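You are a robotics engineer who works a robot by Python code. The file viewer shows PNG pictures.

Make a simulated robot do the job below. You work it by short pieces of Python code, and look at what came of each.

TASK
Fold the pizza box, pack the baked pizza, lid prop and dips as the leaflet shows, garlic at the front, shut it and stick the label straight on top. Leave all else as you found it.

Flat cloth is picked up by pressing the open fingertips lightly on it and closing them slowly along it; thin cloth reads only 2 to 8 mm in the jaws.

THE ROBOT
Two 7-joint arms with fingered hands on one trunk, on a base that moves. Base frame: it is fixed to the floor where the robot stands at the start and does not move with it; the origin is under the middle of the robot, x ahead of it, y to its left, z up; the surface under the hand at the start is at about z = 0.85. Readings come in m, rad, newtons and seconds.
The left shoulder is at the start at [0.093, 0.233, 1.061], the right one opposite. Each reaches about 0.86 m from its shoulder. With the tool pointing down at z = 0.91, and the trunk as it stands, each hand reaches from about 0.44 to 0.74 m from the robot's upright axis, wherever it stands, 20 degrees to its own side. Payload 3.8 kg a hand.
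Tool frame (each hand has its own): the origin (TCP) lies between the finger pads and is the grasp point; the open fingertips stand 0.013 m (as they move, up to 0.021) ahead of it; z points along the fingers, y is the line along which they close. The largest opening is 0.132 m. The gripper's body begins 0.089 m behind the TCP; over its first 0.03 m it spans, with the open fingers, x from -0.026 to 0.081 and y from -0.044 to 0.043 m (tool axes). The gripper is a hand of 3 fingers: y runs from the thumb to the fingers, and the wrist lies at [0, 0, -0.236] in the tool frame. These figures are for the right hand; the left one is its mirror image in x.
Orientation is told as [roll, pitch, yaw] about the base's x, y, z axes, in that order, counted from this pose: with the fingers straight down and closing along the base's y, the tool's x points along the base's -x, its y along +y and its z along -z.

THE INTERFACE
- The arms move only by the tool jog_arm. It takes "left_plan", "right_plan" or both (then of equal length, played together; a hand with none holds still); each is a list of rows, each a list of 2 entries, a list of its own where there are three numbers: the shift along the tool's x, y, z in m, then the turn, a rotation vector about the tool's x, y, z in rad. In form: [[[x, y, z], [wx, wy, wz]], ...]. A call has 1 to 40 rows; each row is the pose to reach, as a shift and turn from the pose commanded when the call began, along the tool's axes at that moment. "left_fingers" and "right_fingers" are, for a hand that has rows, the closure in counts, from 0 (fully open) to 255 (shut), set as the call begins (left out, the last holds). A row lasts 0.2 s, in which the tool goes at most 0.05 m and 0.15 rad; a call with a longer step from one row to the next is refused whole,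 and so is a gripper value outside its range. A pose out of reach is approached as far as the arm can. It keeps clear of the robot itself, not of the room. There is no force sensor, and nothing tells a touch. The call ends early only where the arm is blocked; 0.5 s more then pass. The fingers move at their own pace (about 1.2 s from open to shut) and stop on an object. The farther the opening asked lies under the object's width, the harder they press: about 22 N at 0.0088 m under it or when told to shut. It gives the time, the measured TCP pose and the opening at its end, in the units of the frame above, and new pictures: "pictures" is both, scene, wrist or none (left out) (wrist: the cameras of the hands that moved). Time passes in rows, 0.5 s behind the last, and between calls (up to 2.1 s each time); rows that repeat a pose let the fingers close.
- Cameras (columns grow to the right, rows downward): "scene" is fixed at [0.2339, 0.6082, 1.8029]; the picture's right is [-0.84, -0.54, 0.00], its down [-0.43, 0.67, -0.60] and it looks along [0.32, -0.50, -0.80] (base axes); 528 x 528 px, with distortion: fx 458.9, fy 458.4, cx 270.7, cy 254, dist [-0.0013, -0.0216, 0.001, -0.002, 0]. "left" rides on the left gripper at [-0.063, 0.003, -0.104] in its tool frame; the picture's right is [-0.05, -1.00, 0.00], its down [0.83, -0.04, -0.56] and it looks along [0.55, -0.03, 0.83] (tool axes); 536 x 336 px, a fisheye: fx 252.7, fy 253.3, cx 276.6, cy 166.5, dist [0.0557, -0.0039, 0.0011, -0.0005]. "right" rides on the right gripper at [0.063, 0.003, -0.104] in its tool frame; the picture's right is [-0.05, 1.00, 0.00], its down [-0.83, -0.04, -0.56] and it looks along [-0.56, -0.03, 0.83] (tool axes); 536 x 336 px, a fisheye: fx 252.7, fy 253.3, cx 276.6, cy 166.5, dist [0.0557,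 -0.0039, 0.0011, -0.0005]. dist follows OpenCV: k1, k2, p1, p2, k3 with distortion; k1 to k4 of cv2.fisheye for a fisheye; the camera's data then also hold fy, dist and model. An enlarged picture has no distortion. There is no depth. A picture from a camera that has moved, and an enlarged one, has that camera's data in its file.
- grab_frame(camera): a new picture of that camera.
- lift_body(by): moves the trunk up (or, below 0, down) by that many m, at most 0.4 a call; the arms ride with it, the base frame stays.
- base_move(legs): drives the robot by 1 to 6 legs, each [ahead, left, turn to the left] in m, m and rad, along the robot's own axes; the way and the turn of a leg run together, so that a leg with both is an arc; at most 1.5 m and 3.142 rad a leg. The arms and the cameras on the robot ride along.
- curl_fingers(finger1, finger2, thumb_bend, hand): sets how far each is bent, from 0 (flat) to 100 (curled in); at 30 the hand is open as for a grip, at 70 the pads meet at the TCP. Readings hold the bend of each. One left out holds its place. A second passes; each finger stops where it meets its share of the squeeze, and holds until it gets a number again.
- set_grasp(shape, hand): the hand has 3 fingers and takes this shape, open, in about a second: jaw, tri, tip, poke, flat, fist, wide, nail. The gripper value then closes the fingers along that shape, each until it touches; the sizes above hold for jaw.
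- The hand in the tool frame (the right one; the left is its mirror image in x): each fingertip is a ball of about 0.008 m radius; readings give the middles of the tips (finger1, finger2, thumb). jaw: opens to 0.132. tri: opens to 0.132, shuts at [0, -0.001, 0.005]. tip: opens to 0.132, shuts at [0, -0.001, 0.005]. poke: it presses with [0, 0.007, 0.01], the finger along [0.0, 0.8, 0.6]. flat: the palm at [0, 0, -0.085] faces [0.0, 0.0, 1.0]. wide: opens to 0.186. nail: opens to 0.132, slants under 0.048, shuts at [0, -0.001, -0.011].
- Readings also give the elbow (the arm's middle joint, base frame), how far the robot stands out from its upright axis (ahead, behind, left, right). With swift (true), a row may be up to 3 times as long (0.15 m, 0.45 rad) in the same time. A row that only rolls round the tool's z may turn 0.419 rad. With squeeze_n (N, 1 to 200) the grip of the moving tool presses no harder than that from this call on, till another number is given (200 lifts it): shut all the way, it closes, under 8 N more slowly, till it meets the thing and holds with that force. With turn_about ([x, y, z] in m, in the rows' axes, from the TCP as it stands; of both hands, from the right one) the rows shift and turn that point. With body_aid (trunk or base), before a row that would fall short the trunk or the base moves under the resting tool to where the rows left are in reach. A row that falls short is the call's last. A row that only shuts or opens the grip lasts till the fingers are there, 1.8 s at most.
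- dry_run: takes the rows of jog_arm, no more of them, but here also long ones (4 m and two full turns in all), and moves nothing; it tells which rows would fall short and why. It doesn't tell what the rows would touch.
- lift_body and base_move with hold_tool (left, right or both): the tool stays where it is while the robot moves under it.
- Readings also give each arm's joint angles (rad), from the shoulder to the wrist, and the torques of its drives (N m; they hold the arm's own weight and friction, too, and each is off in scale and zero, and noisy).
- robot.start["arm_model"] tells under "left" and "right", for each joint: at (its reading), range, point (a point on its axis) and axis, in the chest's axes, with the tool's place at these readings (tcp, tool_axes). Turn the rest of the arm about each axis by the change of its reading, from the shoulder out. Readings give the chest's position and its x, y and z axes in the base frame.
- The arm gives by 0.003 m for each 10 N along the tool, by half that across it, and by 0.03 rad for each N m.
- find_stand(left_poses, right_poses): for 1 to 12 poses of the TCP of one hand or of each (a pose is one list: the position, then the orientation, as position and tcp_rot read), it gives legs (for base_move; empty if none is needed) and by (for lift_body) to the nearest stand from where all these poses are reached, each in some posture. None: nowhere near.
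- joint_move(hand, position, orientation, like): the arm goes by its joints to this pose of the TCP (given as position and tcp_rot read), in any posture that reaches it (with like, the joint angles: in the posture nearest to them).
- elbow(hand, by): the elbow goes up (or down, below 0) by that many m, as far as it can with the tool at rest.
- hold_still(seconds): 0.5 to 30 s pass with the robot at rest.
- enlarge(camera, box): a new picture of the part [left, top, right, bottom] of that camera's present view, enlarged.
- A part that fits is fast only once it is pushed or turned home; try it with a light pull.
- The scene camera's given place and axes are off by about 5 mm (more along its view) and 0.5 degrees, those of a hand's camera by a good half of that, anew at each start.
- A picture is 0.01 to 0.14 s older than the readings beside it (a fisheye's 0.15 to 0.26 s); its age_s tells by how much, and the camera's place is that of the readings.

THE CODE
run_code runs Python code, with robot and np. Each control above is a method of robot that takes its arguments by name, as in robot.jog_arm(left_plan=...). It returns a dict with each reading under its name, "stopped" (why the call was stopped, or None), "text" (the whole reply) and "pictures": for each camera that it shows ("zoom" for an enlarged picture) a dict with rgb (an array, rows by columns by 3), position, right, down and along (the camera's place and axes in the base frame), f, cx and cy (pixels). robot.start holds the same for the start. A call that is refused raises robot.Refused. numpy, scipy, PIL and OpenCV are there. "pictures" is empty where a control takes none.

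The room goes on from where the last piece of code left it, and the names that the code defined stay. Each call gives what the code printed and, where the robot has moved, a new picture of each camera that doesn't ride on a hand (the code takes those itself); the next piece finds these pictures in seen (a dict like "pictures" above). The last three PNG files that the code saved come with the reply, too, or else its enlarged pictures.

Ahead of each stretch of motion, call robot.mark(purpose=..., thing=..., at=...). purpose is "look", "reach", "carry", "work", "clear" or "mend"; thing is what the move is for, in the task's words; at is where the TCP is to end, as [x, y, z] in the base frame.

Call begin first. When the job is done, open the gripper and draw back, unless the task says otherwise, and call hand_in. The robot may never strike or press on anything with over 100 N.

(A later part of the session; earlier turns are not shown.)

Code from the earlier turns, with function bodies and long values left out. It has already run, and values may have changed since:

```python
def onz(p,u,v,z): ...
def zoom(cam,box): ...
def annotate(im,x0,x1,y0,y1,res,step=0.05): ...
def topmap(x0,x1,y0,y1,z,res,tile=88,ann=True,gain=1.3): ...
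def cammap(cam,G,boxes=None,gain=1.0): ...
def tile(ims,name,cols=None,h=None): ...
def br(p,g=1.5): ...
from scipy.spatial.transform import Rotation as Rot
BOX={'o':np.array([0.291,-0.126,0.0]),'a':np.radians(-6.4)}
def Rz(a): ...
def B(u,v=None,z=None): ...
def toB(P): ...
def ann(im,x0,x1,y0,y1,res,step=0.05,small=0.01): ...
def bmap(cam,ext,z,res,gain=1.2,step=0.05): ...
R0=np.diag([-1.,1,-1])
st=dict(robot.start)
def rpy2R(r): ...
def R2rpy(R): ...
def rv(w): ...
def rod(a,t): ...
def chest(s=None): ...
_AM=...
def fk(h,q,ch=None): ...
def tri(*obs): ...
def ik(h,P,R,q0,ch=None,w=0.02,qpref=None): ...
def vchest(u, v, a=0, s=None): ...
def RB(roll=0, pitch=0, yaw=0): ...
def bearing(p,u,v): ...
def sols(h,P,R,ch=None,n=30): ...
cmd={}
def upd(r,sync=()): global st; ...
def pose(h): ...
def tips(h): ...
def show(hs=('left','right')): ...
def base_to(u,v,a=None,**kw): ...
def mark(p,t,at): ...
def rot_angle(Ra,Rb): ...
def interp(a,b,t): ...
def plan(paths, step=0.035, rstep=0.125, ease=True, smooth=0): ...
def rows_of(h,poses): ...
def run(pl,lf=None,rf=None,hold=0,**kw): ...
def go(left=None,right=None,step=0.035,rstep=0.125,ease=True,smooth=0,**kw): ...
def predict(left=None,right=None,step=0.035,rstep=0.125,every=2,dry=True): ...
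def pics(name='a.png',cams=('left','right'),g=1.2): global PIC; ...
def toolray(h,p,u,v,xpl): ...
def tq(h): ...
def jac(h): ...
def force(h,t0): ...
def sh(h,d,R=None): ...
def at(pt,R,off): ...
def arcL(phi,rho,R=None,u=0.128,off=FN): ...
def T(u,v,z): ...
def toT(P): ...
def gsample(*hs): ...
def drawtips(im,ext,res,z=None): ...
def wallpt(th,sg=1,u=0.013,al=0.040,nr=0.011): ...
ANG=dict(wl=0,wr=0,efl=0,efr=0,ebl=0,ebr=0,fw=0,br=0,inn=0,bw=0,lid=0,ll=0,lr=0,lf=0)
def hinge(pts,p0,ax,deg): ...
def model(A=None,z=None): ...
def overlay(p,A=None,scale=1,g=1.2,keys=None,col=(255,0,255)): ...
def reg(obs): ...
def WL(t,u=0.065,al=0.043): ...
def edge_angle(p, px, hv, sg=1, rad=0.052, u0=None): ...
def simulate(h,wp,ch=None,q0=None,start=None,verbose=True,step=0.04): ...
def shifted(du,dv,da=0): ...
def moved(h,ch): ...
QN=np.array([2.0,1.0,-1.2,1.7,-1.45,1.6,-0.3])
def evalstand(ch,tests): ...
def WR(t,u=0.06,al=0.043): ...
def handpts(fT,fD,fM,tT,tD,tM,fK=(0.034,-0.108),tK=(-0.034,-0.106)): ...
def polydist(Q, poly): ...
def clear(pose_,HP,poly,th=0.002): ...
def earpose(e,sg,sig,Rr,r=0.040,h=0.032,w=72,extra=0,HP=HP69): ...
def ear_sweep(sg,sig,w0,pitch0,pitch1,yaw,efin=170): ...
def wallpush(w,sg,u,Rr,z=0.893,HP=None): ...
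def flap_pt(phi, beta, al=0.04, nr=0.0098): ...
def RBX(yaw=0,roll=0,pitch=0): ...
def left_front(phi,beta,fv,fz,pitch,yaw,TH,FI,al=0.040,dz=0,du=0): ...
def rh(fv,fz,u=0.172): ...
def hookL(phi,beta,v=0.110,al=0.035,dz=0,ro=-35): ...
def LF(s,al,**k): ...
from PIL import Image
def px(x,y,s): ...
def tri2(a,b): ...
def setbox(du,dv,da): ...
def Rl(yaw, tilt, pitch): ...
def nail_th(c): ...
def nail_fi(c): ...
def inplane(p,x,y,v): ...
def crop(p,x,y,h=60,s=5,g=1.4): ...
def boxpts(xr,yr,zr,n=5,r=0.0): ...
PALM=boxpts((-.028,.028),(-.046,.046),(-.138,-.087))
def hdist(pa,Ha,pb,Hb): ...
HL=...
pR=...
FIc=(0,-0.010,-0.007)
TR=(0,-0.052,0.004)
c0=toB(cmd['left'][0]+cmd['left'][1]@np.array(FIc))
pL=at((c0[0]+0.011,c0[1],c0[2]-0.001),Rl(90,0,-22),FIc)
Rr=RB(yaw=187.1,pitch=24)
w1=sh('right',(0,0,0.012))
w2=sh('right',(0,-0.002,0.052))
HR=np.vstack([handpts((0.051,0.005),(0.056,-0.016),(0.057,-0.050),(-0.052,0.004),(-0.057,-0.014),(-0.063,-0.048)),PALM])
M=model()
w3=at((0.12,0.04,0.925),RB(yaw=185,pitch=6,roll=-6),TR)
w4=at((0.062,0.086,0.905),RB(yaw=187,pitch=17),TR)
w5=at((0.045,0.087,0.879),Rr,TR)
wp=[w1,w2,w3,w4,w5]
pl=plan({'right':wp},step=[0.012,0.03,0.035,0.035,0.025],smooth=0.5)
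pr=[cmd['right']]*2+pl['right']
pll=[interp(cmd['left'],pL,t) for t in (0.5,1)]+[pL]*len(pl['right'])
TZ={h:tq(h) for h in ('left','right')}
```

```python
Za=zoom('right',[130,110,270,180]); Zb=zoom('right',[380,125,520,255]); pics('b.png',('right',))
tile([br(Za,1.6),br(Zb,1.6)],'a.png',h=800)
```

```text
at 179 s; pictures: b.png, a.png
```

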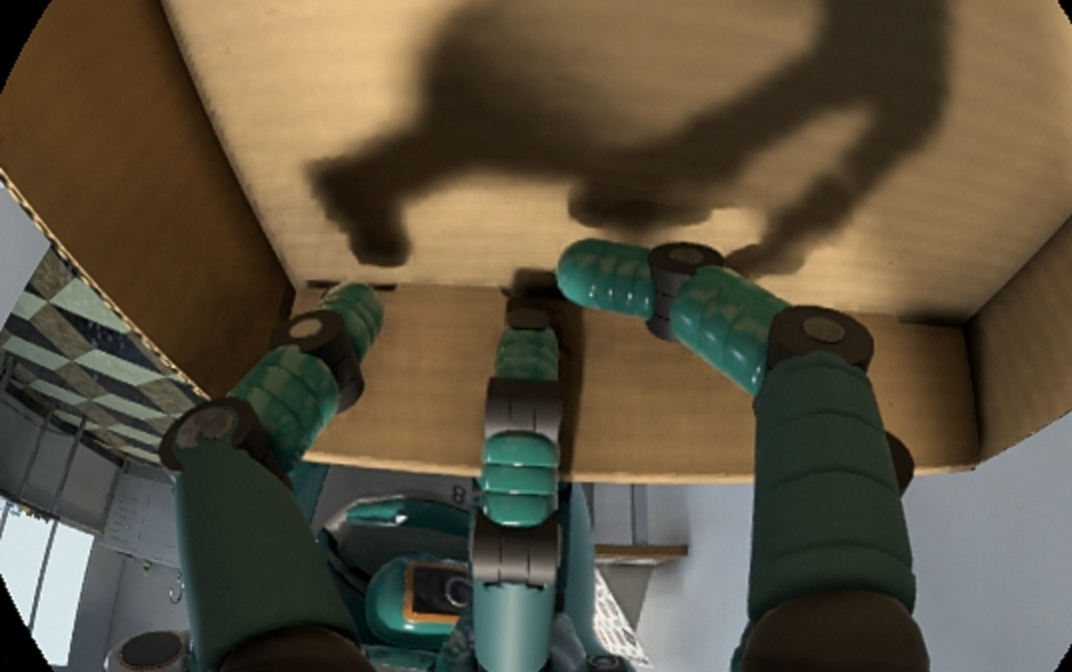

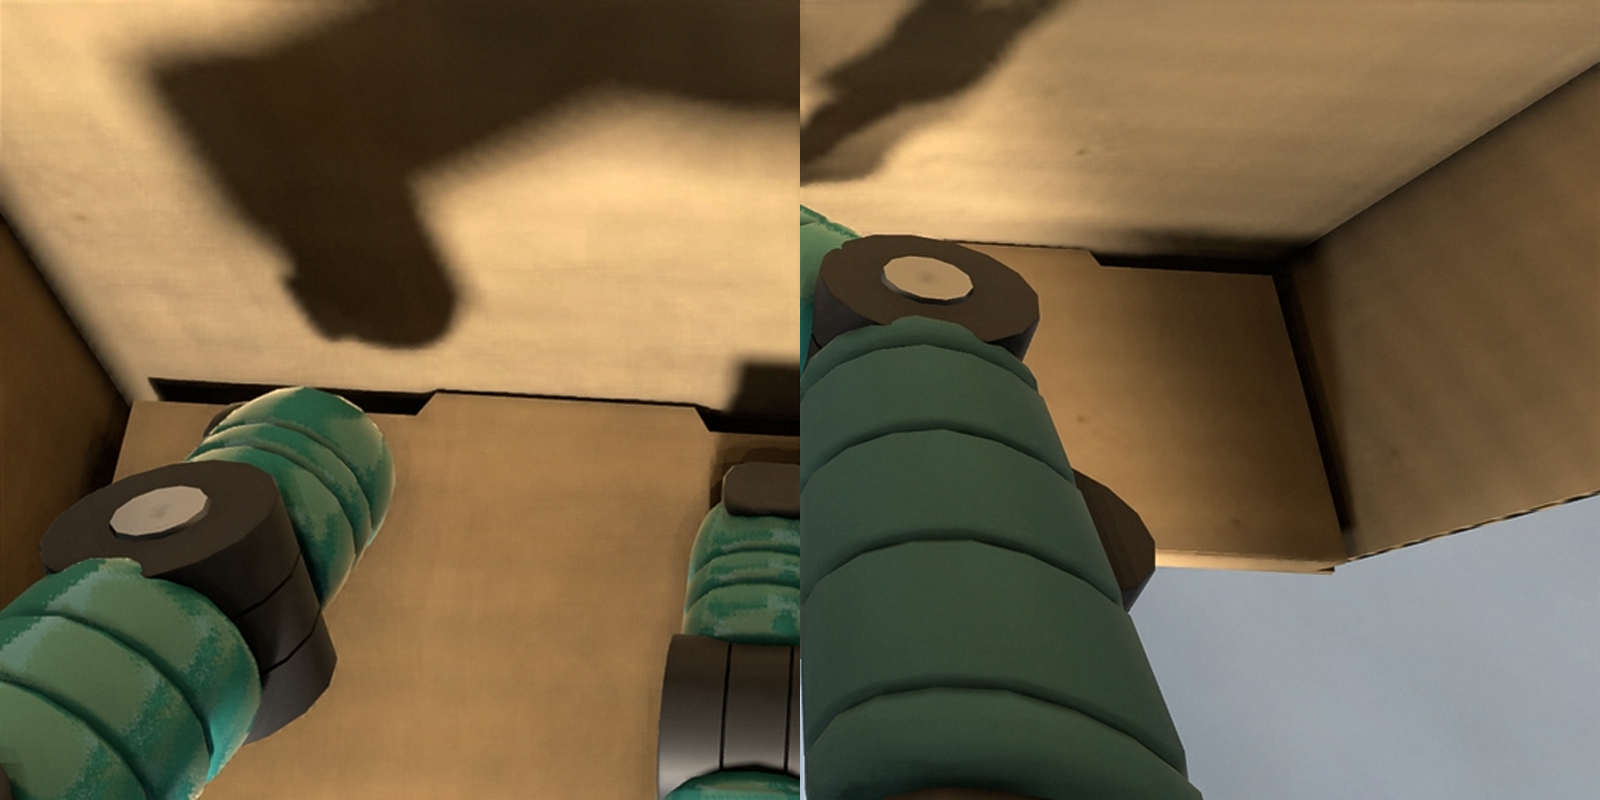

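```python
k8=536/800
tp=[toB(onz(Za,*px(436,391,k8),0.854)),toB(onz(Za,*px(695,405,k8),0.854)),toB(onz(Zb,*px(289,250,k8),0.854))]; print(np.round(tp,4))
a0=at((0.039,0.087,0.8645),Rr,TR); a1=at((0.033,0.087,0.8635),Rr,TR); a2=at((0.008,0.087,0.867),Rr,TR)
L0=cmd['left']; L2=sh('left',(0.016,0,-0.002))
ts=(0.2,0.4,0.6,0.8,1)
mark('work','inner flap of the front wall, tabs into the slots',a2[0])
r=run({'right':[a0,a1]+[interp(a1,a2,t) for t in ts],'left':[L0,L0]+[interp(L0,L2,t) for t in ts]})
show(); print(force('left',TZ['left']),force('right',TZ['right']))
pics('a.png')
```

```text
[[ 0.0261  0.0852  0.854 ]
 [ 0.0266  0.0534  0.854 ]
 [ 0.028  -0.0897  0.854 ]]
left tcp [-0.011   0.04    0.8677] err mm [-12.8  -3.    3.6] rot [-0.004  0.005 -0.013] w 0.0128 elb [-0.04  0.3   1.23] q [ 2.62  0.54 -1.81  1.97 -1.54  1.18  2.05]
   tips [[-0.0053, 0.0512, 0.882], [-0.0052, 0.0276, 0.8819], [0.0187, 0.0391, 0.8736]] tool [[-0.0112, -0.0105, -0.0113], [0.0124, -0.0108, -0.0109], [0.0006, -0.0298, 0.0055]] bend [82.0, 82.0, 39.0]
right tcp [0.0266 0.0352 0.8688] err mm [11.1 -0.2  0.8] rot [ 0.001 -0.034 -0.019] w 0.036 elb [-0.07 -0.2   1.09] q [ 2.08  0.77 -1.37  1.45 -1.13  1.74 -0.64]
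   tips [[0.0484, 0.0567, 0.8976], [0.0185, -0.0172, 0.8665], [0.0194, 0.0882, 0.8677]] tool [[0.0116, -0.0207, -0.0347], [-0.0122, 0.0515, 0.0047], [-0.0006, -0.0533, 0.0043]] bend [95.0, 43.0, 34.0]
[-30.5  -3.2   8.4] [ 39.6   6.8 -10.7]
at 181 s; pictures: scene, a.png
```

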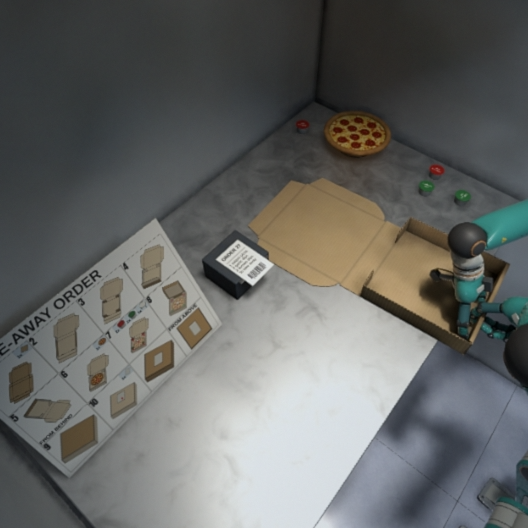

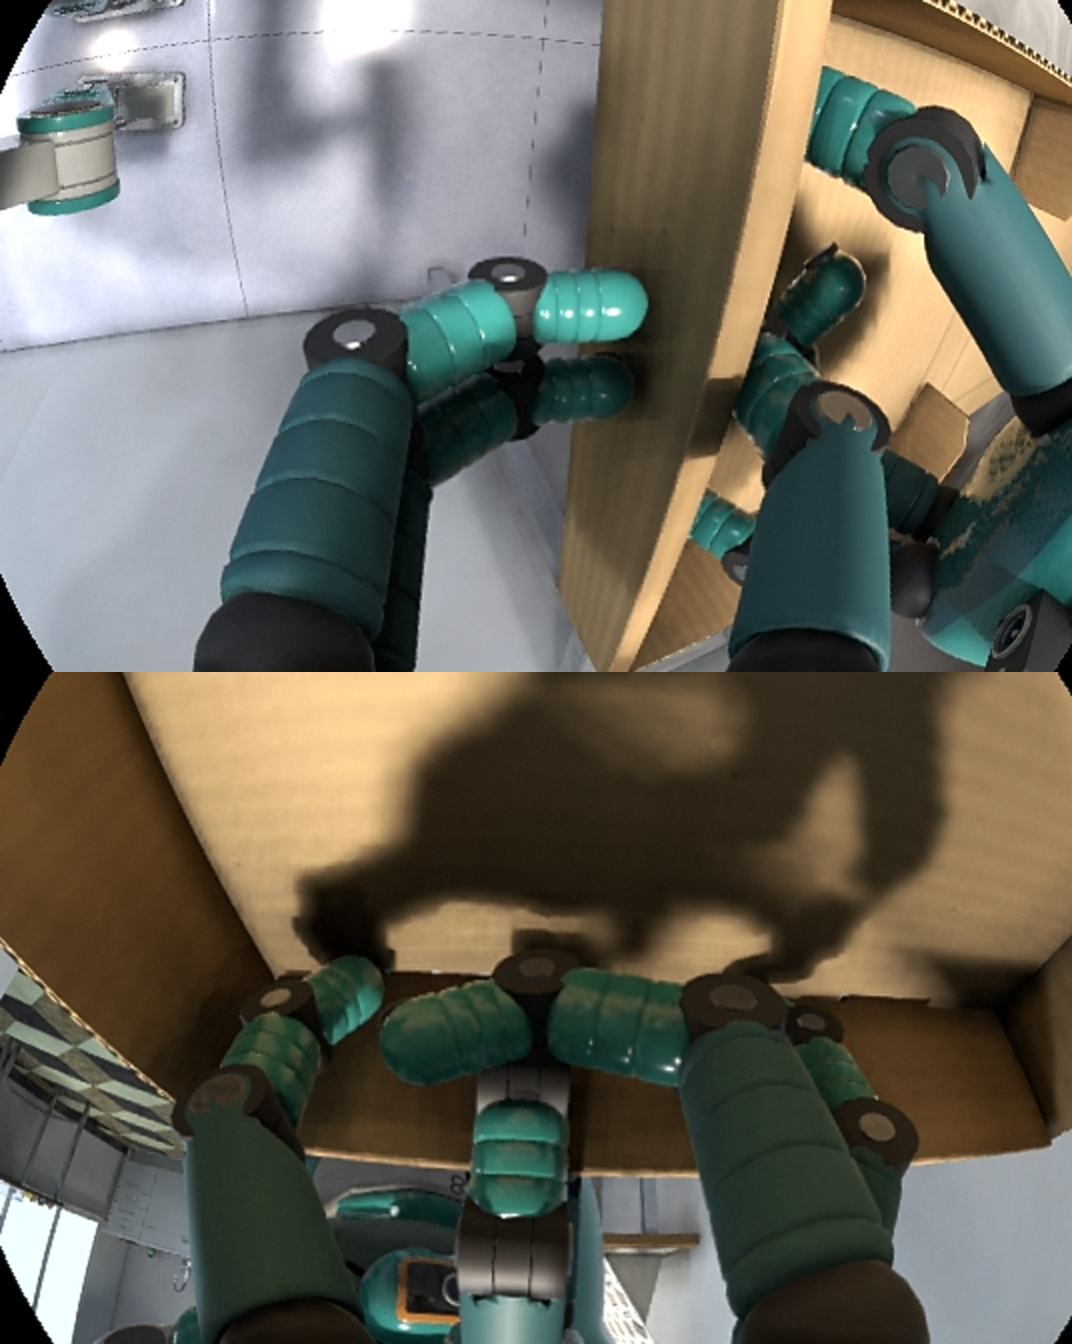

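```python
Za=zoom('right',[180,125,270,175]); Zb=zoom('right',[400,130,530,250])
tile([br(Za,2.2),br(Zb,1.8)],'a.png',h=800)
```

```text
at 181 s; pictures: a.png
```

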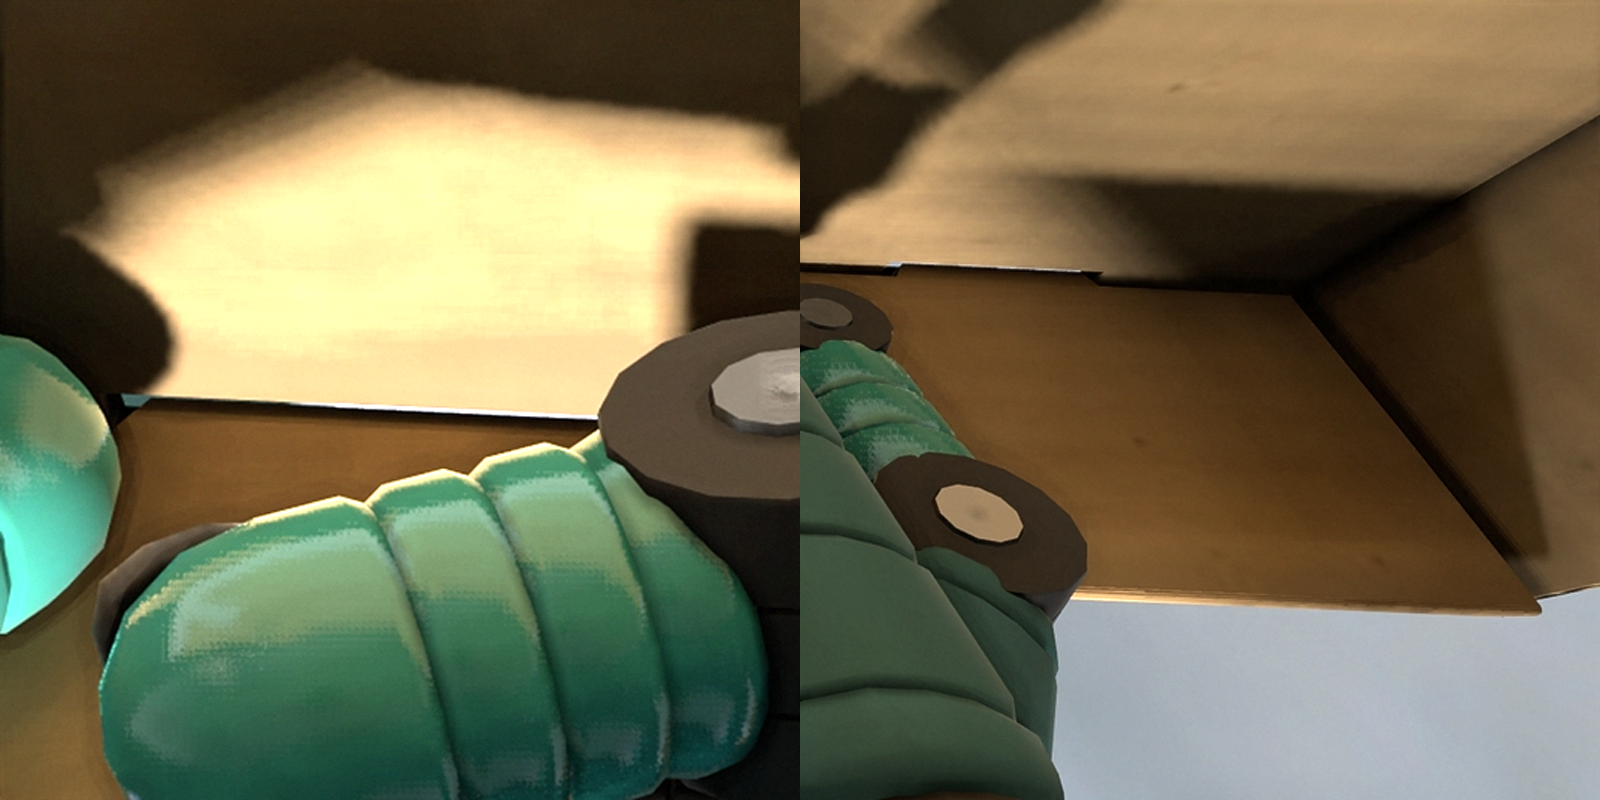

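```python
a3=at((0.010,0.087,0.860),Rr,TR); L3=sh('left',(-0.002,0,0.003))
mark('work','inner flap of the front wall, tabs into the slots',a3[0])
r=run({'right':[interp(cmd['right'],a3,t) for t in (0.5,1)],'left':[interp(cmd['left'],L3,t) for t in (0.5,1)]})
show(); print(force('left',TZ['left']),force('right',TZ['right']))
Za=zoom('right',[180,125,270,175]); Zb=zoom('right',[400,130,530,250])
tile([br(Za,2.2),br(Zb,1.8)],'a.png',h=800)
```

```text
left tcp [-0.0111  0.0401  0.8673] err mm [-10.8  -2.9   0.2] rot [-0.002  0.008 -0.01 ] w 0.0126 elb [-0.04  0.3   1.23] q [ 2.61  0.54 -1.81  1.97 -1.53  1.18  2.05]
   tips [[-0.0054, 0.052, 0.8803], [-0.0062, 0.0277, 0.8799], [0.0173, 0.0398, 0.8725]] tool [[-0.0119, -0.0099, -0.0101], [0.0124, -0.0093, -0.0099], [0.0, -0.0283, 0.0056]] bend [81.0, 81.0, 38.0]
right tcp [0.0259 0.036  0.8655] err mm [8.4 0.6 4.5] rot [ 0.002 -0.026 -0.02 ] w 0.0363 elb [-0.07 -0.2   1.09] q [ 2.08  0.76 -1.37  1.44 -1.12  1.74 -0.65]
   tips [[0.0479, 0.0574, 0.8942], [0.0181, -0.0177, 0.863], [0.0187, 0.089, 0.8645]] tool [[0.0116, -0.0207, -0.0347], [-0.0119, 0.0528, 0.0047], [-0.0006, -0.0533, 0.0043]] bend [95.0, 43.0, 34.0]
[-24.5  -2.6   2.1] [29.2  3.5  4.5]
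at 182 s; pictures: scene, a.png
```

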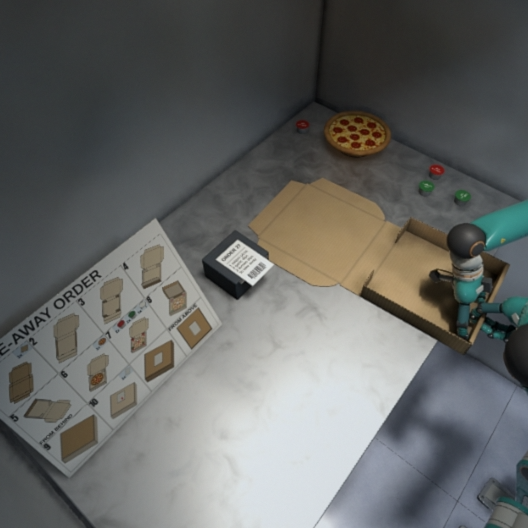

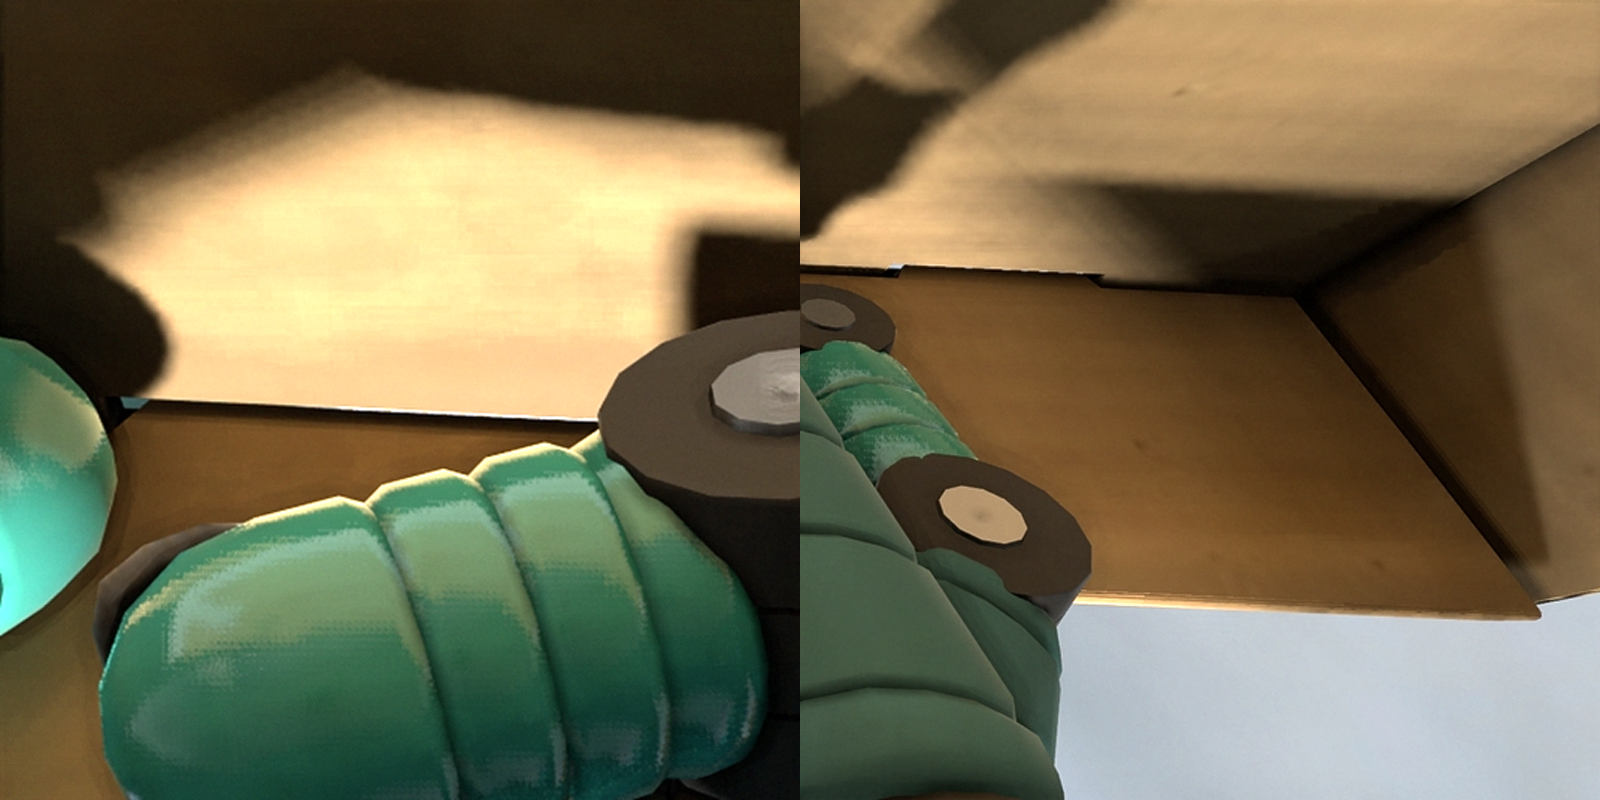

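```python
a4=at((0.026,0.087,0.864),Rr,TR); L4=sh('left',(-0.0125,0,0))
mark('work','check that the tabs hold',a4[0])
r=run({'right':[interp(cmd['right'],a4,t) for t in (0.5,1)],'left':[interp(cmd['left'],L4,t) for t in (0.7,1)]})
show()
Zb0=zoom('right',[400,130,530,250])
r=upd(robot.curl_fingers(thumb_bend=40,finger1=80,finger2=80,hand='left'))
show()
Za=zoom('right',[180,125,270,175]); Zb=zoom('right',[400,130,530,250])
tile([br(Za,2.2),br(Zb,1.8)],'a.png',h=800); pics('b.png')
```

```text
left tcp [-0.0114  0.0422  0.8671] err mm [ 1.3 -0.8  0. ] rot [ 0.001  0.005 -0.   ] w 0.0121 elb [-0.04  0.3   1.23] q [ 2.61  0.54 -1.81  1.98 -1.54  1.18  2.06]
   tips [[-0.0024, 0.0549, 0.8822], [-0.0031, 0.0301, 0.8825], [0.019, 0.0419, 0.873]] tool [[-0.0127, -0.014, -0.0107], [0.0121, -0.0134, -0.0112], [0.0003, -0.0305, 0.0058]] bend [83.0, 83.0, 38.0]
right tcp [0.0349 0.0352 0.8662] err mm [ 1.4 -0.2  1.2] rot [ 0.004 -0.    -0.003] w 0.0363 elb [-0.07 -0.19  1.09] q [ 2.08  0.73 -1.38  1.36 -1.12  1.78 -0.7 ]
   tips [[0.0573, 0.057, 0.8943], [0.0274, -0.0161, 0.8635], [0.028, 0.0878, 0.8658]] tool [[0.0116, -0.0207, -0.0347], [-0.012, 0.0502, 0.0053], [0.0003, -0.0529, 0.0034]] bend [95.0, 44.0, 34.0]
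left tcp [-0.0131  0.0423  0.8688] err mm [-0.3 -0.7  1.7] rot [ 0.001  0.003 -0.   ] w 0.0341 elb [-0.05  0.3   1.23] q [ 2.62  0.54 -1.81  1.98 -1.54  1.19  2.07]
   tips [[-0.0077, 0.0544, 0.8797], [-0.0079, 0.0302, 0.8798], [0.0397, 0.0418, 0.8852]] tool [[-0.0121, -0.009, -0.0081], [0.0121, -0.0089, -0.0083], [0.0005, -0.0551, 0.0044]] bend [80.0, 80.0, 40.0]
right tcp [0.0349 0.0341 0.8652] err mm [ 1.4 -1.3  0.2] rot [ 0.004 -0.001 -0.005] w 0.0364 elb [-0.07 -0.19  1.09] q [ 2.08  0.73 -1.38  1.36 -1.12  1.78 -0.7 ]
   tips [[0.0572, 0.0559, 0.8934], [0.0273, -0.0171, 0.8625], [0.028, 0.0867, 0.8648]] tool [[0.0116, -0.0207, -0.0347], [-0.012, 0.0502, 0.0053], [0.0003, -0.0529, 0.0034]] bend [95.0, 44.0, 34.0]
at 184 s; pictures: scene, a.png, b.png
```

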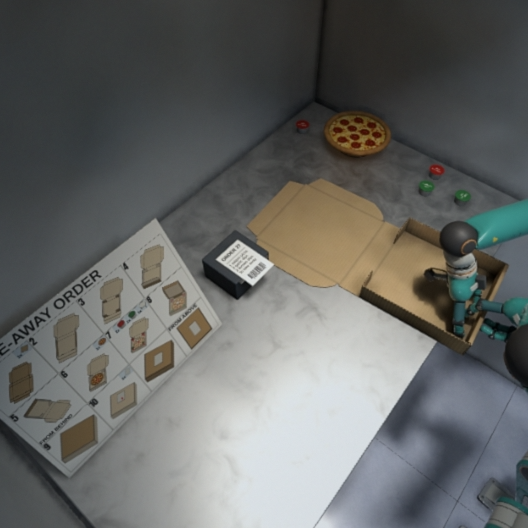

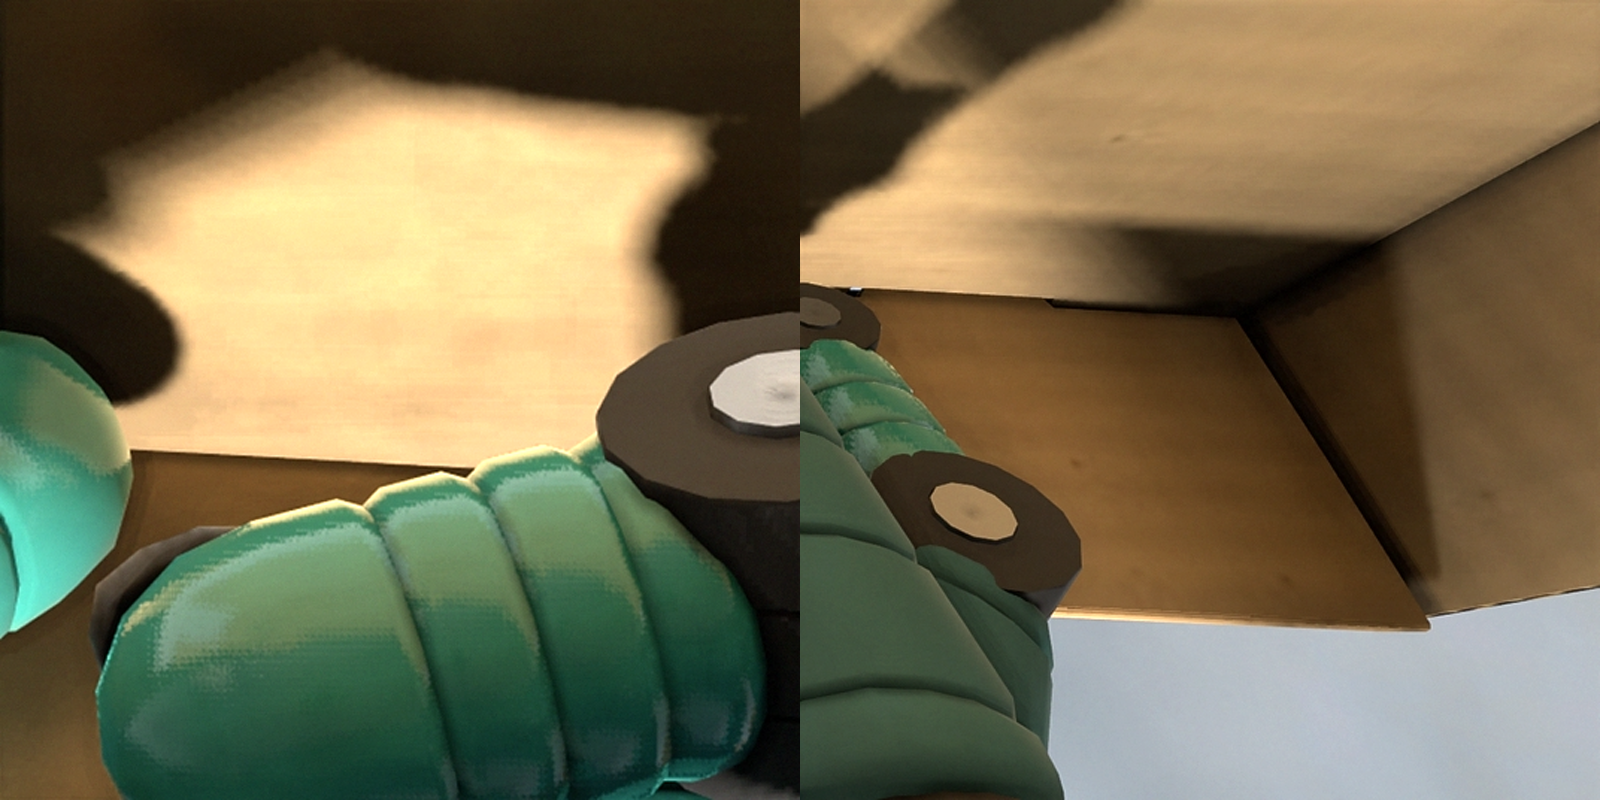

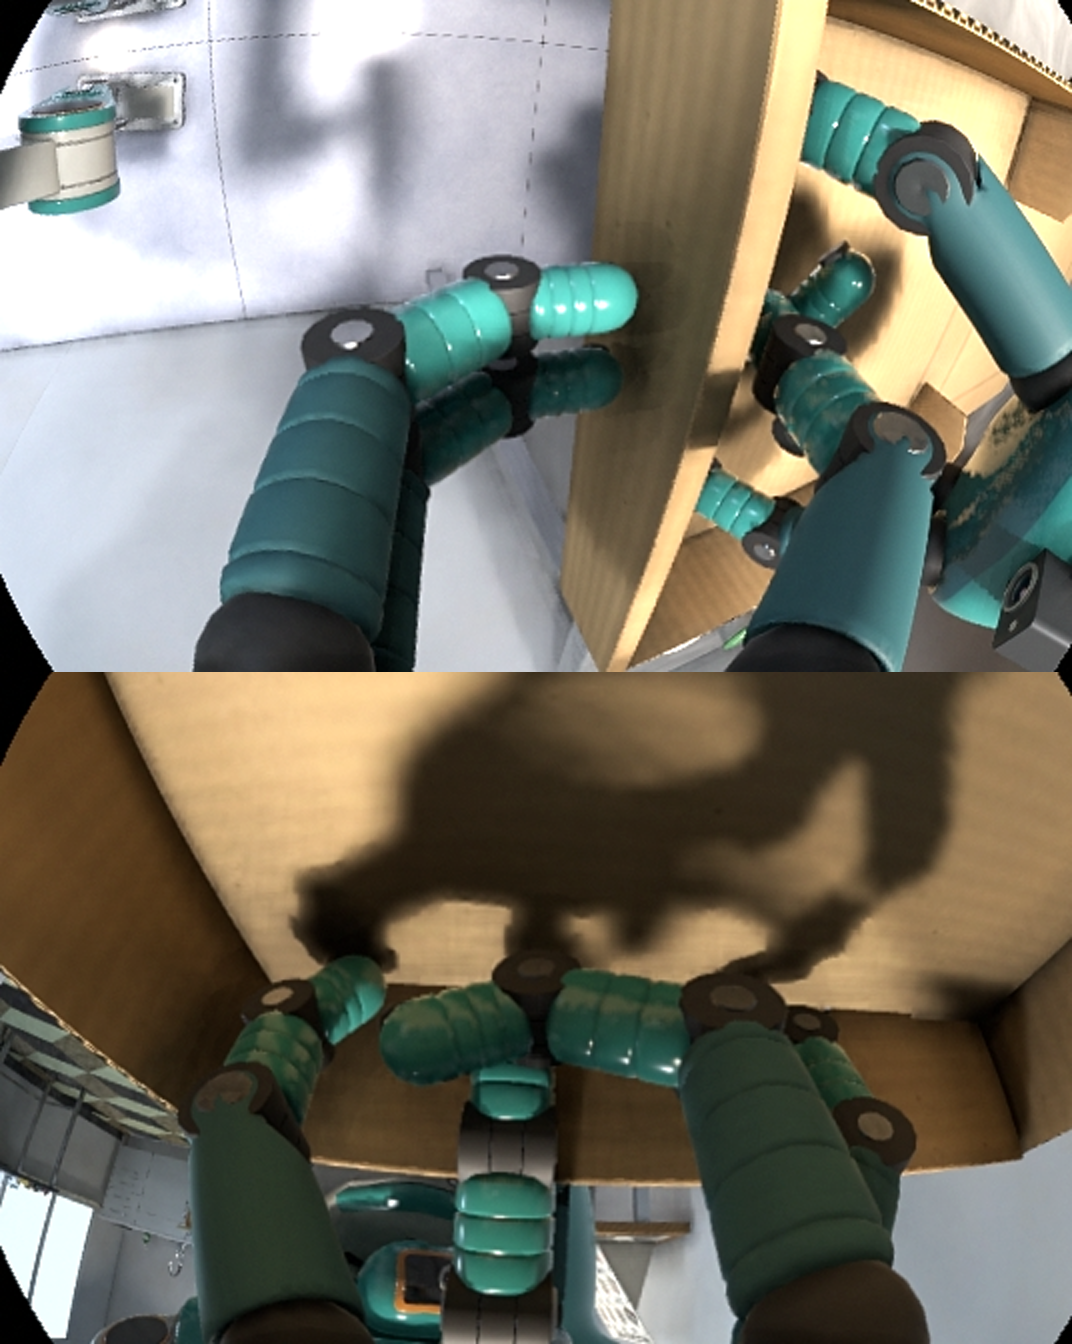

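```python
ANG.update(wl=88,wr=88,efl=90,efr=90,fw=90,br=90,inn=90)
S=robot.grab_frame(camera='scene')['pictures']['scene']
def tmap(cam,ext,z,res,gain=1.4,step=0.05):
    keep=dict(BOX); BOX['o']=T(0,0,0); BOX['a']=np.radians(-6.4)
    try: return bmap(cam,ext,z,res,gain,step)
    finally: BOX.update(keep)
Image.fromarray(tmap('scene',(0.22,0.62,-0.46,-0.18),0.90,0.0004,1.8)).save('a.png')
Image.fromarray(tmap('scene',(-0.16,0.2,-0.46,-0.16),0.88,0.0004,1.8)).save('b.png')
print(robot.start['text'][:1500])
print(st['stands out'],st['robot x, y, heading'],toT([*st['robot x, y, heading'][:2],0]))
def RT(roll=0,pitch=0,yaw=0): return Rz(np.radians(-6.4))@Rot.from_euler('zxy',np.radians([yaw,roll,pitch])).as_matrix()@R0
def P6(P,R): return [*map(float,P),*map(float,R2rpy(R))]
for pit in (0,-30,-50):
    r=robot.find_stand(right_poses=[P6(T(0.553,-0.271,0.868),RT(yaw=180,pitch=pit))]); print('R',pit,r['text'][:400])
    r=robot.find_stand(left_poses=[P6(T(0.553,-0.271,0.868),RT(yaw=0,pitch=pit))]); print('L',pit,r['text'][:400])
```

```text
time: 0.0
left_position: [0.3671, -0.0525, 0.991]
left_tcp_rot: [-0.001, 0.0, -0.001]
left_gripper_width: 0.1318
left_shape: jaw
left_bend: [30.0, 30.0, 30.0]
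left_fingertips: [[-0.012, 0.0742, 0.0046], [0.0115, 0.0742, 0.0053], [0.0004, -0.0752, 0.0042]]
left_joint angles: [2.323, 0.609, -1.096, 1.806, -1.218, 1.768, 0.209]
left_joint torques: [14.3, 5.04, 6.94, -1.65, 0.15, 0.05, 0.15]
left_elbow: [0.4017, 0.2353, 1.1605]
right_position: [0.3238, -0.3714, 1.1233]
right_tcp_rot: [-0.001, -0.001, -0.002]
right_gripper_width: 0.1318
right_shape: jaw
right_bend: [30.0, 30.0, 30.0]
right_fingertips: [[0.0126, 0.0745, 0.0046], [-0.012, 0.0738, 0.0051], [0.0006, -0.0753, 0.0035]]
right_joint angles: [1.03, 2.56, -0.171, 1.852, -0.604, 1.728, 1.878]
right_joint torques: [2.03, 10.72, 4.99, -2.82, -0.03, 0.03, -0.01]
right_elbow: [0.0389, -0.4444, 1.289]
trunk travel left (down, up): [-0.35, 0.132]
robot x, y, heading: [-0.0005, 0.0017, 0.003]
stands out: [0.468, 0.28, 0.31, 0.518]
chest position: [0.0464, -0.0007, 1.0489]
chest axes: [[0.874, 0.0, -0.4859], [0.0, 1.0, 0.0], [0.4859, 0.0, 0.874]]
[0.635, 0.28, 0.294, 0.359] [-0.3303, 0.0631, -0.171] [-0.63850678  0.11866587  0.        ]
R 0 legs: None
by: None
L 0 legs: None
by: None
R -30 legs: [[0.3, -0.225, 0.0], [0.0, 0.0, 1.047]]
by: 0.1
L -30 legs: [[0.3, -0.225, 0.0], [0.0, 0.0, -1.571]]
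by: 0.1
R -50 legs: [[0.3, -0.225, 0.0], [0.0, 0.0, 1.047]]
by: 0.1
L -50 legs: [[0.3, -0.225, 0.0], [0.0, 0.0, -1.047]]
by: -0.3
at 184 s; pictures: scene, a.png, b.png
```

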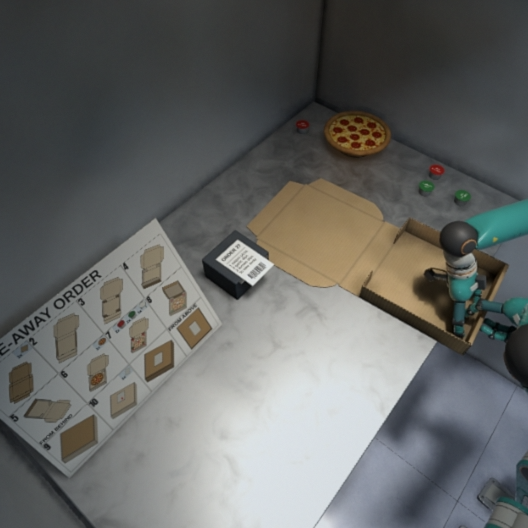

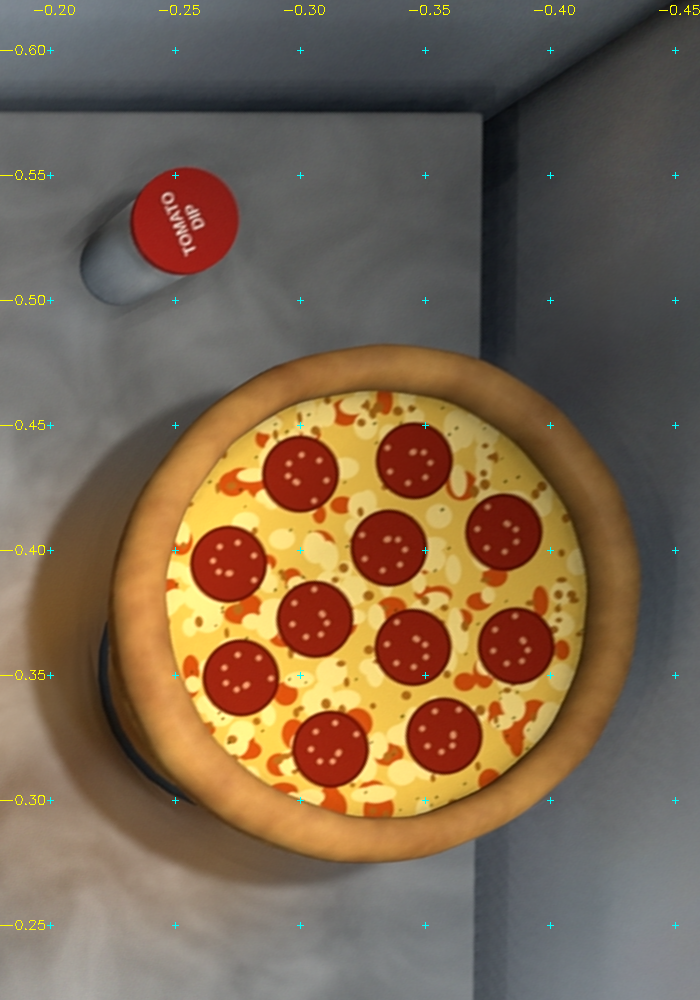

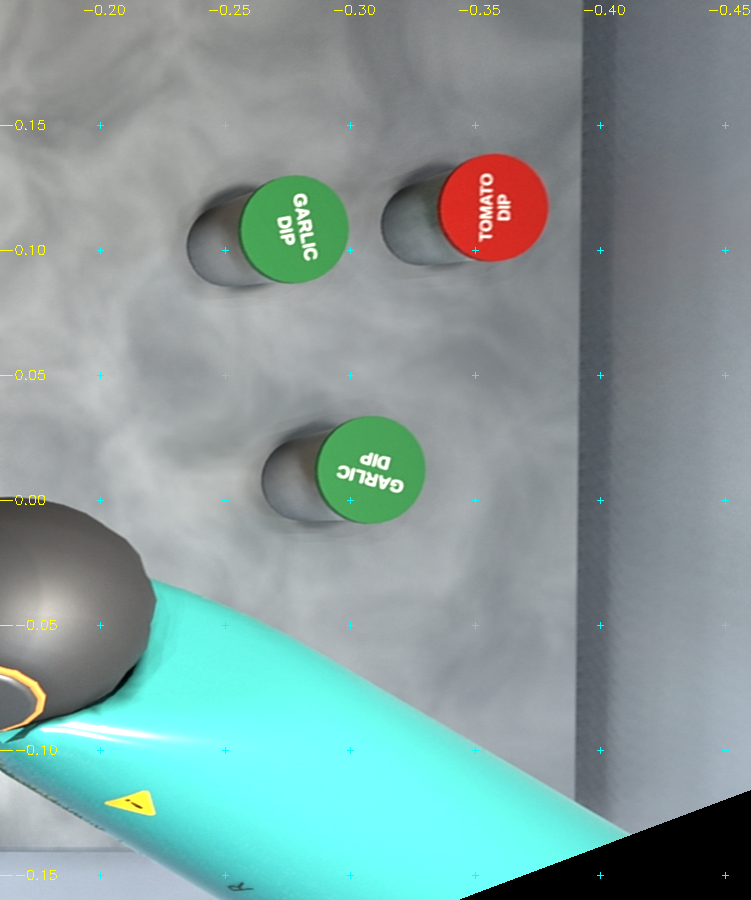

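```python
AT=np.radians(-6.4)
def fjoint(y):  # jaw shape, finger tip at y
    t=(y-0.0097)/(0.051-0.0097); return (y,0.005),(0.0238+t*0.0322,-0.0148-t*0.0012),(0.036+t*0.021,-0.046-t*0.004)
def tjoint(y):
    t=(y-0.0101)/(0.052-0.0101); return (-y,0.004),(-0.022-t*0.035,-0.015+t*0.001),(-0.041-t*0.022,-0.043-t*0.005)
def HJ(c,h,full=True):
    H=handpts(*fjoint(0.074-0.000259*c),*tjoint(0.075-0.000259*c))
    if not full: return H
    s=1 if h=='right' else -1
    cam=boxpts((s*0.028,s*0.081),(-.02,.025),(-.125,-.089),3)
    wr=np.array([[0,0,z,0.04] for z in np.linspace(-0.16,-0.25,4)])
    return np.vstack([H,PALM,cam,wr])
def vchestT(u,v,a):
    b=toB(T(u,v,0)); return vchest(b[0],b[1],AT+a-BOX['a'])
def piz_pose(h,C,ax,phi,rho,rad,c=110):
    # C: world centre of the crust's equator; ax: world angle of the squeeze axis (towards the left hand)
    s=1 if h=='left' else -1
    # local frame: +y radial to the left hand, +x away from the robot
    Rloc=Rot.from_euler('zxy',np.radians([0 if h=='left' else 180,-s*rho,-phi])).as_matrix()
    W=Rz(ax-np.pi/2); R=W@Rloc@R0; f=np.array([0,0.074-0.000259*c,0.005])
    return (np.array(C)+W@np.array([0,s*rad,0])-R@f,R)
def wpts(p,H): return p[0]+H[:,:3]@p[1].T
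PZ=T(0.376,-0.322,0.896)
for stand in ((-0.33,0.02,-0.45),(-0.33,-0.02,-0.3),(-0.35,0.0,-0.35),(-0.31,0.0,-0.35)):
  ch=vchestT(*stand)
  for axd,phi,rho in ((40,30,20),(35,35,20),(45,30,15),(40,38,18)):
    ps={h:piz_pose(h,PZ,AT+np.radians(axd),phi,rho,0.111) for h in ('left','right')}
    H=HJ(110,'right'); wall=(toT(wpts(ps['right'],H))[:,1]-H[:,3]).min()+0.432
    print(stand,axd,phi,rho,'wall %.3f'%wall,evalstand(ch,[(h[0],h,ps[h]) for h in ps]),hdist(ps['left'],HJ(110,'left'),ps['right'],H)[0])
```

```text
(-0.33, 0.02, -0.45) 40 30 20 wall 0.013 l[q2 0.47 q4 0.19 m 0.16 v 0.03 FAIL] r[q2 0.77 q4 1.24 m 0.83 v -0.43] 0.032
(-0.33, 0.02, -0.45) 35 35 20 wall 0.029 l[q2 0.49 q4 0.19 m 0.16 v 0.03 FAIL] r[q2 0.76 q4 1.33 m 0.77 v -0.43] 0.032
(-0.33, 0.02, -0.45) 45 30 15 wall 0.013 l[q2 0.46 q4 0.26 m 0.22 v 0.02] r[q2 0.73 q4 1.14 m 0.81 v -0.42] 0.023
(-0.33, 0.02, -0.45) 40 38 18 wall 0.022 l[q2 0.61 q4 0.54 m 0.50 v 0.08] r[q2 0.77 q4 1.35 m 0.74 v -0.44] 0.0286
(-0.33, -0.02, -0.3) 40 30 20 wall 0.013 l[q2 0.36 q4 0.19 m 0.16 v 0.02 FAIL] r[q2 0.97 q4 1.49 m 0.74 v -0.49] 0.032
(-0.33, -0.02, -0.3) 35 35 20 wall 0.029 l[q2 0.38 q4 0.19 m 0.16 v 0.03 FAIL] r[q2 0.94 q4 1.56 m 0.67 v -0.48] 0.032
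(-0.33, -0.02, -0.3) 45 30 15 wall 0.013 l[q2 0.33 q4 0.19 m 0.16 v 0.01 FAIL] r[q2 0.93 q4 1.40 m 0.73 v -0.48] 0.023
(-0.33, -0.02, -0.3) 40 38 18 wall 0.022 l[q2 0.36 q4 0.19 m 0.16 v 0.03 FAIL] r[q2 0.95 q4 1.57 m 0.69 v -0.48] 0.0286
(-0.35, 0.0, -0.35) 40 30 20 wall 0.013 l[q2 0.40 q4 0.19 m 0.16 v 0.03 FAIL] r[q2 0.86 q4 1.29 m 0.81 v -0.45] 0.032
(-0.35, 0.0, -0.35) 35 35 20 wall 0.029 l[q2 0.41 q4 0.19 m 0.16 v 0.04 FAIL] r[q2 0.84 q4 1.38 m 0.75 v -0.45] 0.032
(-0.35, 0.0, -0.35) 45 30 15 wall 0.013 l[q2 0.37 q4 0.19 m 0.16 v 0.02 FAIL] r[q2 0.82 q4 1.19 m 0.79 v -0.44] 0.023
(-0.35, 0.0, -0.35) 40 38 18 wall 0.022 l[q2 0.40 q4 0.19 m 0.16 v 0.03 FAIL] r[q2 0.85 q4 1.39 m 0.72 v -0.45] 0.0286
(-0.31, 0.0, -0.35) 40 30 20 wall 0.013 l[q2 0.38 q4 0.19 m 0.16 v 0.03 FAIL] r[q2 0.97 q4 1.51 m 0.75 v -0.48] 0.032
(-0.31, 0.0, -0.35) 35 35 20 wall 0.029 l[q2 0.39 q4 0.19 m 0.16 v 0.03 FAIL] r[q2 0.94 q4 1.59 m 0.68 v -0.47] 0.032
(-0.31, 0.0, -0.35) 45 30 15 wall 0.013 l[q2 0.42 q4 0.39 m 0.35 v 0.04] r[q2 0.94 q4 1.43 m 0.74 v -0.47] 0.023
(-0.31, 0.0, -0.35) 40 38 18 wall 0.022 l[q2 0.53 q4 0.59 m 0.55 v 0.08] r[q2 0.95 q4 1.60 m 0.69 v -0.48] 0.0286
at 184 s; pictures: none, as the robot has not moved
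```

```python
def ev(ch,h,p,q0=None):
    q,e,er,pts=ik(h,*p,QN if q0 is None else q0,ch,0.008); m=_AM[h]['rng']
    return dict(q=q,e=e,m=np.min(np.minimum(q-m[:,0],m[:,1]-q)),ev=toT(pts[3])[1],ez=pts[3][2])
res=[]
for axd,phi,rho in ((40,38,18),(42,42,15)):
    ps={h:piz_pose(h,PZ,AT+np.radians(axd),phi,rho,0.111) for h in ('left','right')}
    for u in (-0.36,-0.33):
      for v in (0.02,0.08,0.14):
        for a in (-0.5,-0.65,-0.8):
            ch=vchestT(u,v,a); l=ev(ch,'left',ps['left']); r_=ev(ch,'right',ps['right'])
            if l['e']<0.001 and r_['e']<0.001: print(axd,phi,rho,(u,v,a),'L q4 %.2f q6 %.2f m %.2f z %.2f'%(l['q'][3],l['q'][5],l['m'],l['ez']),'R q2 %.2f q4 %.2f m %.2f v %.3f z %.2f'%(r_['q'][1],r_['q'][3],r_['m'],r_['ev'],r_['ez']))
print(QN)
```

```text
40 38 18 (-0.36, 0.02, -0.65) L q4 0.79 q6 1.08 m 0.76 z 1.05 R q2 0.29 q4 0.72 m 0.68 v -0.342 z 1.08
40 38 18 (-0.36, 0.08, -0.65) L q4 0.22 q6 1.10 m 0.19 z 1.07 R q2 0.31 q4 0.56 m 0.53 v -0.290 z 1.08
40 38 18 (-0.33, 0.02, -0.5) L q4 0.71 q6 1.07 m 0.68 z 1.05 R q2 0.69 q4 1.27 m 0.76 v -0.425 z 1.08
40 38 18 (-0.33, 0.02, -0.65) L q4 1.03 q6 1.04 m 0.97 z 1.05 R q2 0.43 q4 1.01 m 0.82 v -0.384 z 1.09
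40 38 18 (-0.33, 0.02, -0.8) L q4 1.24 q6 0.98 m 1.03 z 1.06 R q2 0.12 q4 0.62 m 0.52 v -0.321 z 1.08
40 38 18 (-0.33, 0.08, -0.65) L q4 0.75 q6 1.04 m 0.72 z 1.05 R q2 0.48 q4 0.91 m 0.84 v -0.340 z 1.08
40 38 18 (-0.33, 0.08, -0.8) L q4 1.05 q6 1.01 m 1.00 z 1.05 R q2 0.09 q4 0.38 m 0.34 v -0.255 z 1.08
42 42 15 (-0.36, 0.02, -0.5) L q4 0.69 q6 0.97 m 0.65 z 1.05 R q2 0.58 q4 1.08 m 0.73 v -0.393 z 1.08
42 42 15 (-0.36, 0.02, -0.65) L q4 1.02 q6 0.94 m 0.98 z 1.05 R q2 0.28 q4 0.74 m 0.68 v -0.339 z 1.08
42 42 15 (-0.36, 0.08, -0.65) L q4 0.73 q6 0.94 m 0.70 z 1.05 R q2 0.32 q4 0.62 m 0.58 v -0.291 z 1.08
42 42 15 (-0.33, 0.02, -0.5) L q4 0.95 q6 0.94 m 0.92 z 1.05 R q2 0.68 q4 1.28 m 0.68 v -0.420 z 1.08
42 42 15 (-0.33, 0.02, -0.65) L q4 1.21 q6 0.91 m 1.10 z 1.05 R q2 0.42 q4 1.02 m 0.76 v -0.381 z 1.08
42 42 15 (-0.33, 0.02, -0.8) L q4 1.39 q6 0.84 m 1.12 z 1.07 R q2 0.11 q4 0.65 m 0.52 v -0.320 z 1.08
42 42 15 (-0.33, 0.08, -0.5) L q4 0.59 q6 0.93 m 0.56 z 1.06 R q2 0.75 q4 1.22 m 0.72 v -0.381 z 1.08
42 42 15 (-0.33, 0.08, -0.65) L q4 0.98 q6 0.91 m 0.94 z 1.05 R q2 0.48 q4 0.94 m 0.82 v -0.339 z 1.08
42 42 15 (-0.33, 0.08, -0.8) L q4 1.22 q6 0.87 m 1.13 z 1.06 R q2 0.12 q4 0.47 m 0.44 v -0.263 z 1.08
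42 42 15 (-0.33, 0.14, -0.65) L q4 0.59 q6 0.91 m 0.55 z 1.06 R q2 0.50 q4 0.79 m 0.76 v -0.286 z 1.08
[ 2.    1.   -1.2   1.7  -1.45  1.6  -0.3 ]
at 184 s; pictures: none, as the robot has not moved
```

```python
def boxclear(p,H,keys=('wl','wr','inn','fw','ebl','ebr'),A=None):
    M=model(A,0.8515); return {k_:round(clear(p,H,M[k_],0.0015),3) for k_ in keys}
keep=dict(BOX); BOX['o']=T(-0.10,0.012,0); BOX['a']=AT
C=B(0.133,0,0.853+0.016)
for axd in (35,40,45,50):
  for phi,rho in ((40,16),(35,16)):
    ps={h:piz_pose(h,C,AT+np.radians(axd),phi,rho,0.111+0.008) for h in ('left','right')}
    print(axd,phi,[min(boxclear(ps[h],HJ(110,h)).items(),key=lambda t:t[1]) for h in ps])
ps={h:piz_pose(h,C,AT+np.radians(42),40,16,0.111) for h in ('left','right')}
for stand in ((-0.5,0.1,-0.45),(-0.55,0.1,-0.35),(-0.55,0.15,-0.5),(-0.6,0.12,-0.35),(-0.52,0.2,-0.65)):
    ch=vchestT(*stand); l=ev(ch,'left',ps['left']); r_=ev(ch,'right',ps['right']); print(stand,l['q'].round(2),round(l['m'],2),r_['q'].round(2),round(r_['m'],2),round(r_['ev'],2),l['e']<1e-3,r_['e']<1e-3)
BOX.update(keep)
Image.fromarray(bmap('scene',(0.24,0.66,-0.2,0.24),0.853,0.0005)).save('a.png')
```

```text
35 40 [('wl', -0.003), ('fw', -0.011)]
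35 35 [('wl', 0.002), ('fw', -0.012)]
40 40 [('wl', -0.009), ('fw', -0.011)]
40 35 [('wl', -0.004), ('fw', -0.012)]
45 40 [('wl', -0.012), ('fw', -0.012)]
45 35 [('wl', -0.01), ('inn', -0.008)]
50 40 [('wl', -0.011), ('inn', -0.01)]
50 35 [('wl', -0.012), ('inn', -0.008)]
(-0.5, 0.1, -0.45) [ 1.68  1.74 -1.23  2.16 -1.5   0.62 -1.2 ] 0.35 [ 2.1   0.43 -1.35  1.97 -2.25  1.79  0.64] 0.21 -0.26 True True
(-0.55, 0.1, -0.35) [ 1.57  1.45 -1.    1.87 -1.45  0.81 -1.39] 0.64 [ 2.08  0.51 -1.35  1.87 -2.26  1.74  0.58] 0.27 -0.25 True True
(-0.55, 0.15, -0.5) [ 1.62  1.6  -1.13  1.97 -1.49  0.7  -1.23] 0.55 [ 2.08  0.48 -1.35  1.81 -2.28  1.62  0.44] 0.38 -0.24 True True
(-0.6, 0.12, -0.35) [ 1.58  1.29 -0.93  1.63 -1.44  0.91 -1.51] 0.88 [ 2.08  0.53 -1.37  1.71 -2.27  1.61  0.45] 0.39 -0.24 True True
(-0.52, 0.2, -0.65) [ 1.7   1.76 -1.28  2.15 -1.68  0.63 -0.93] 0.37 [ 2.07  0.48 -1.33  1.84 -2.3   1.56  0.35] 0.45 -0.22 True True
at 184 s; pictures: a.png
```

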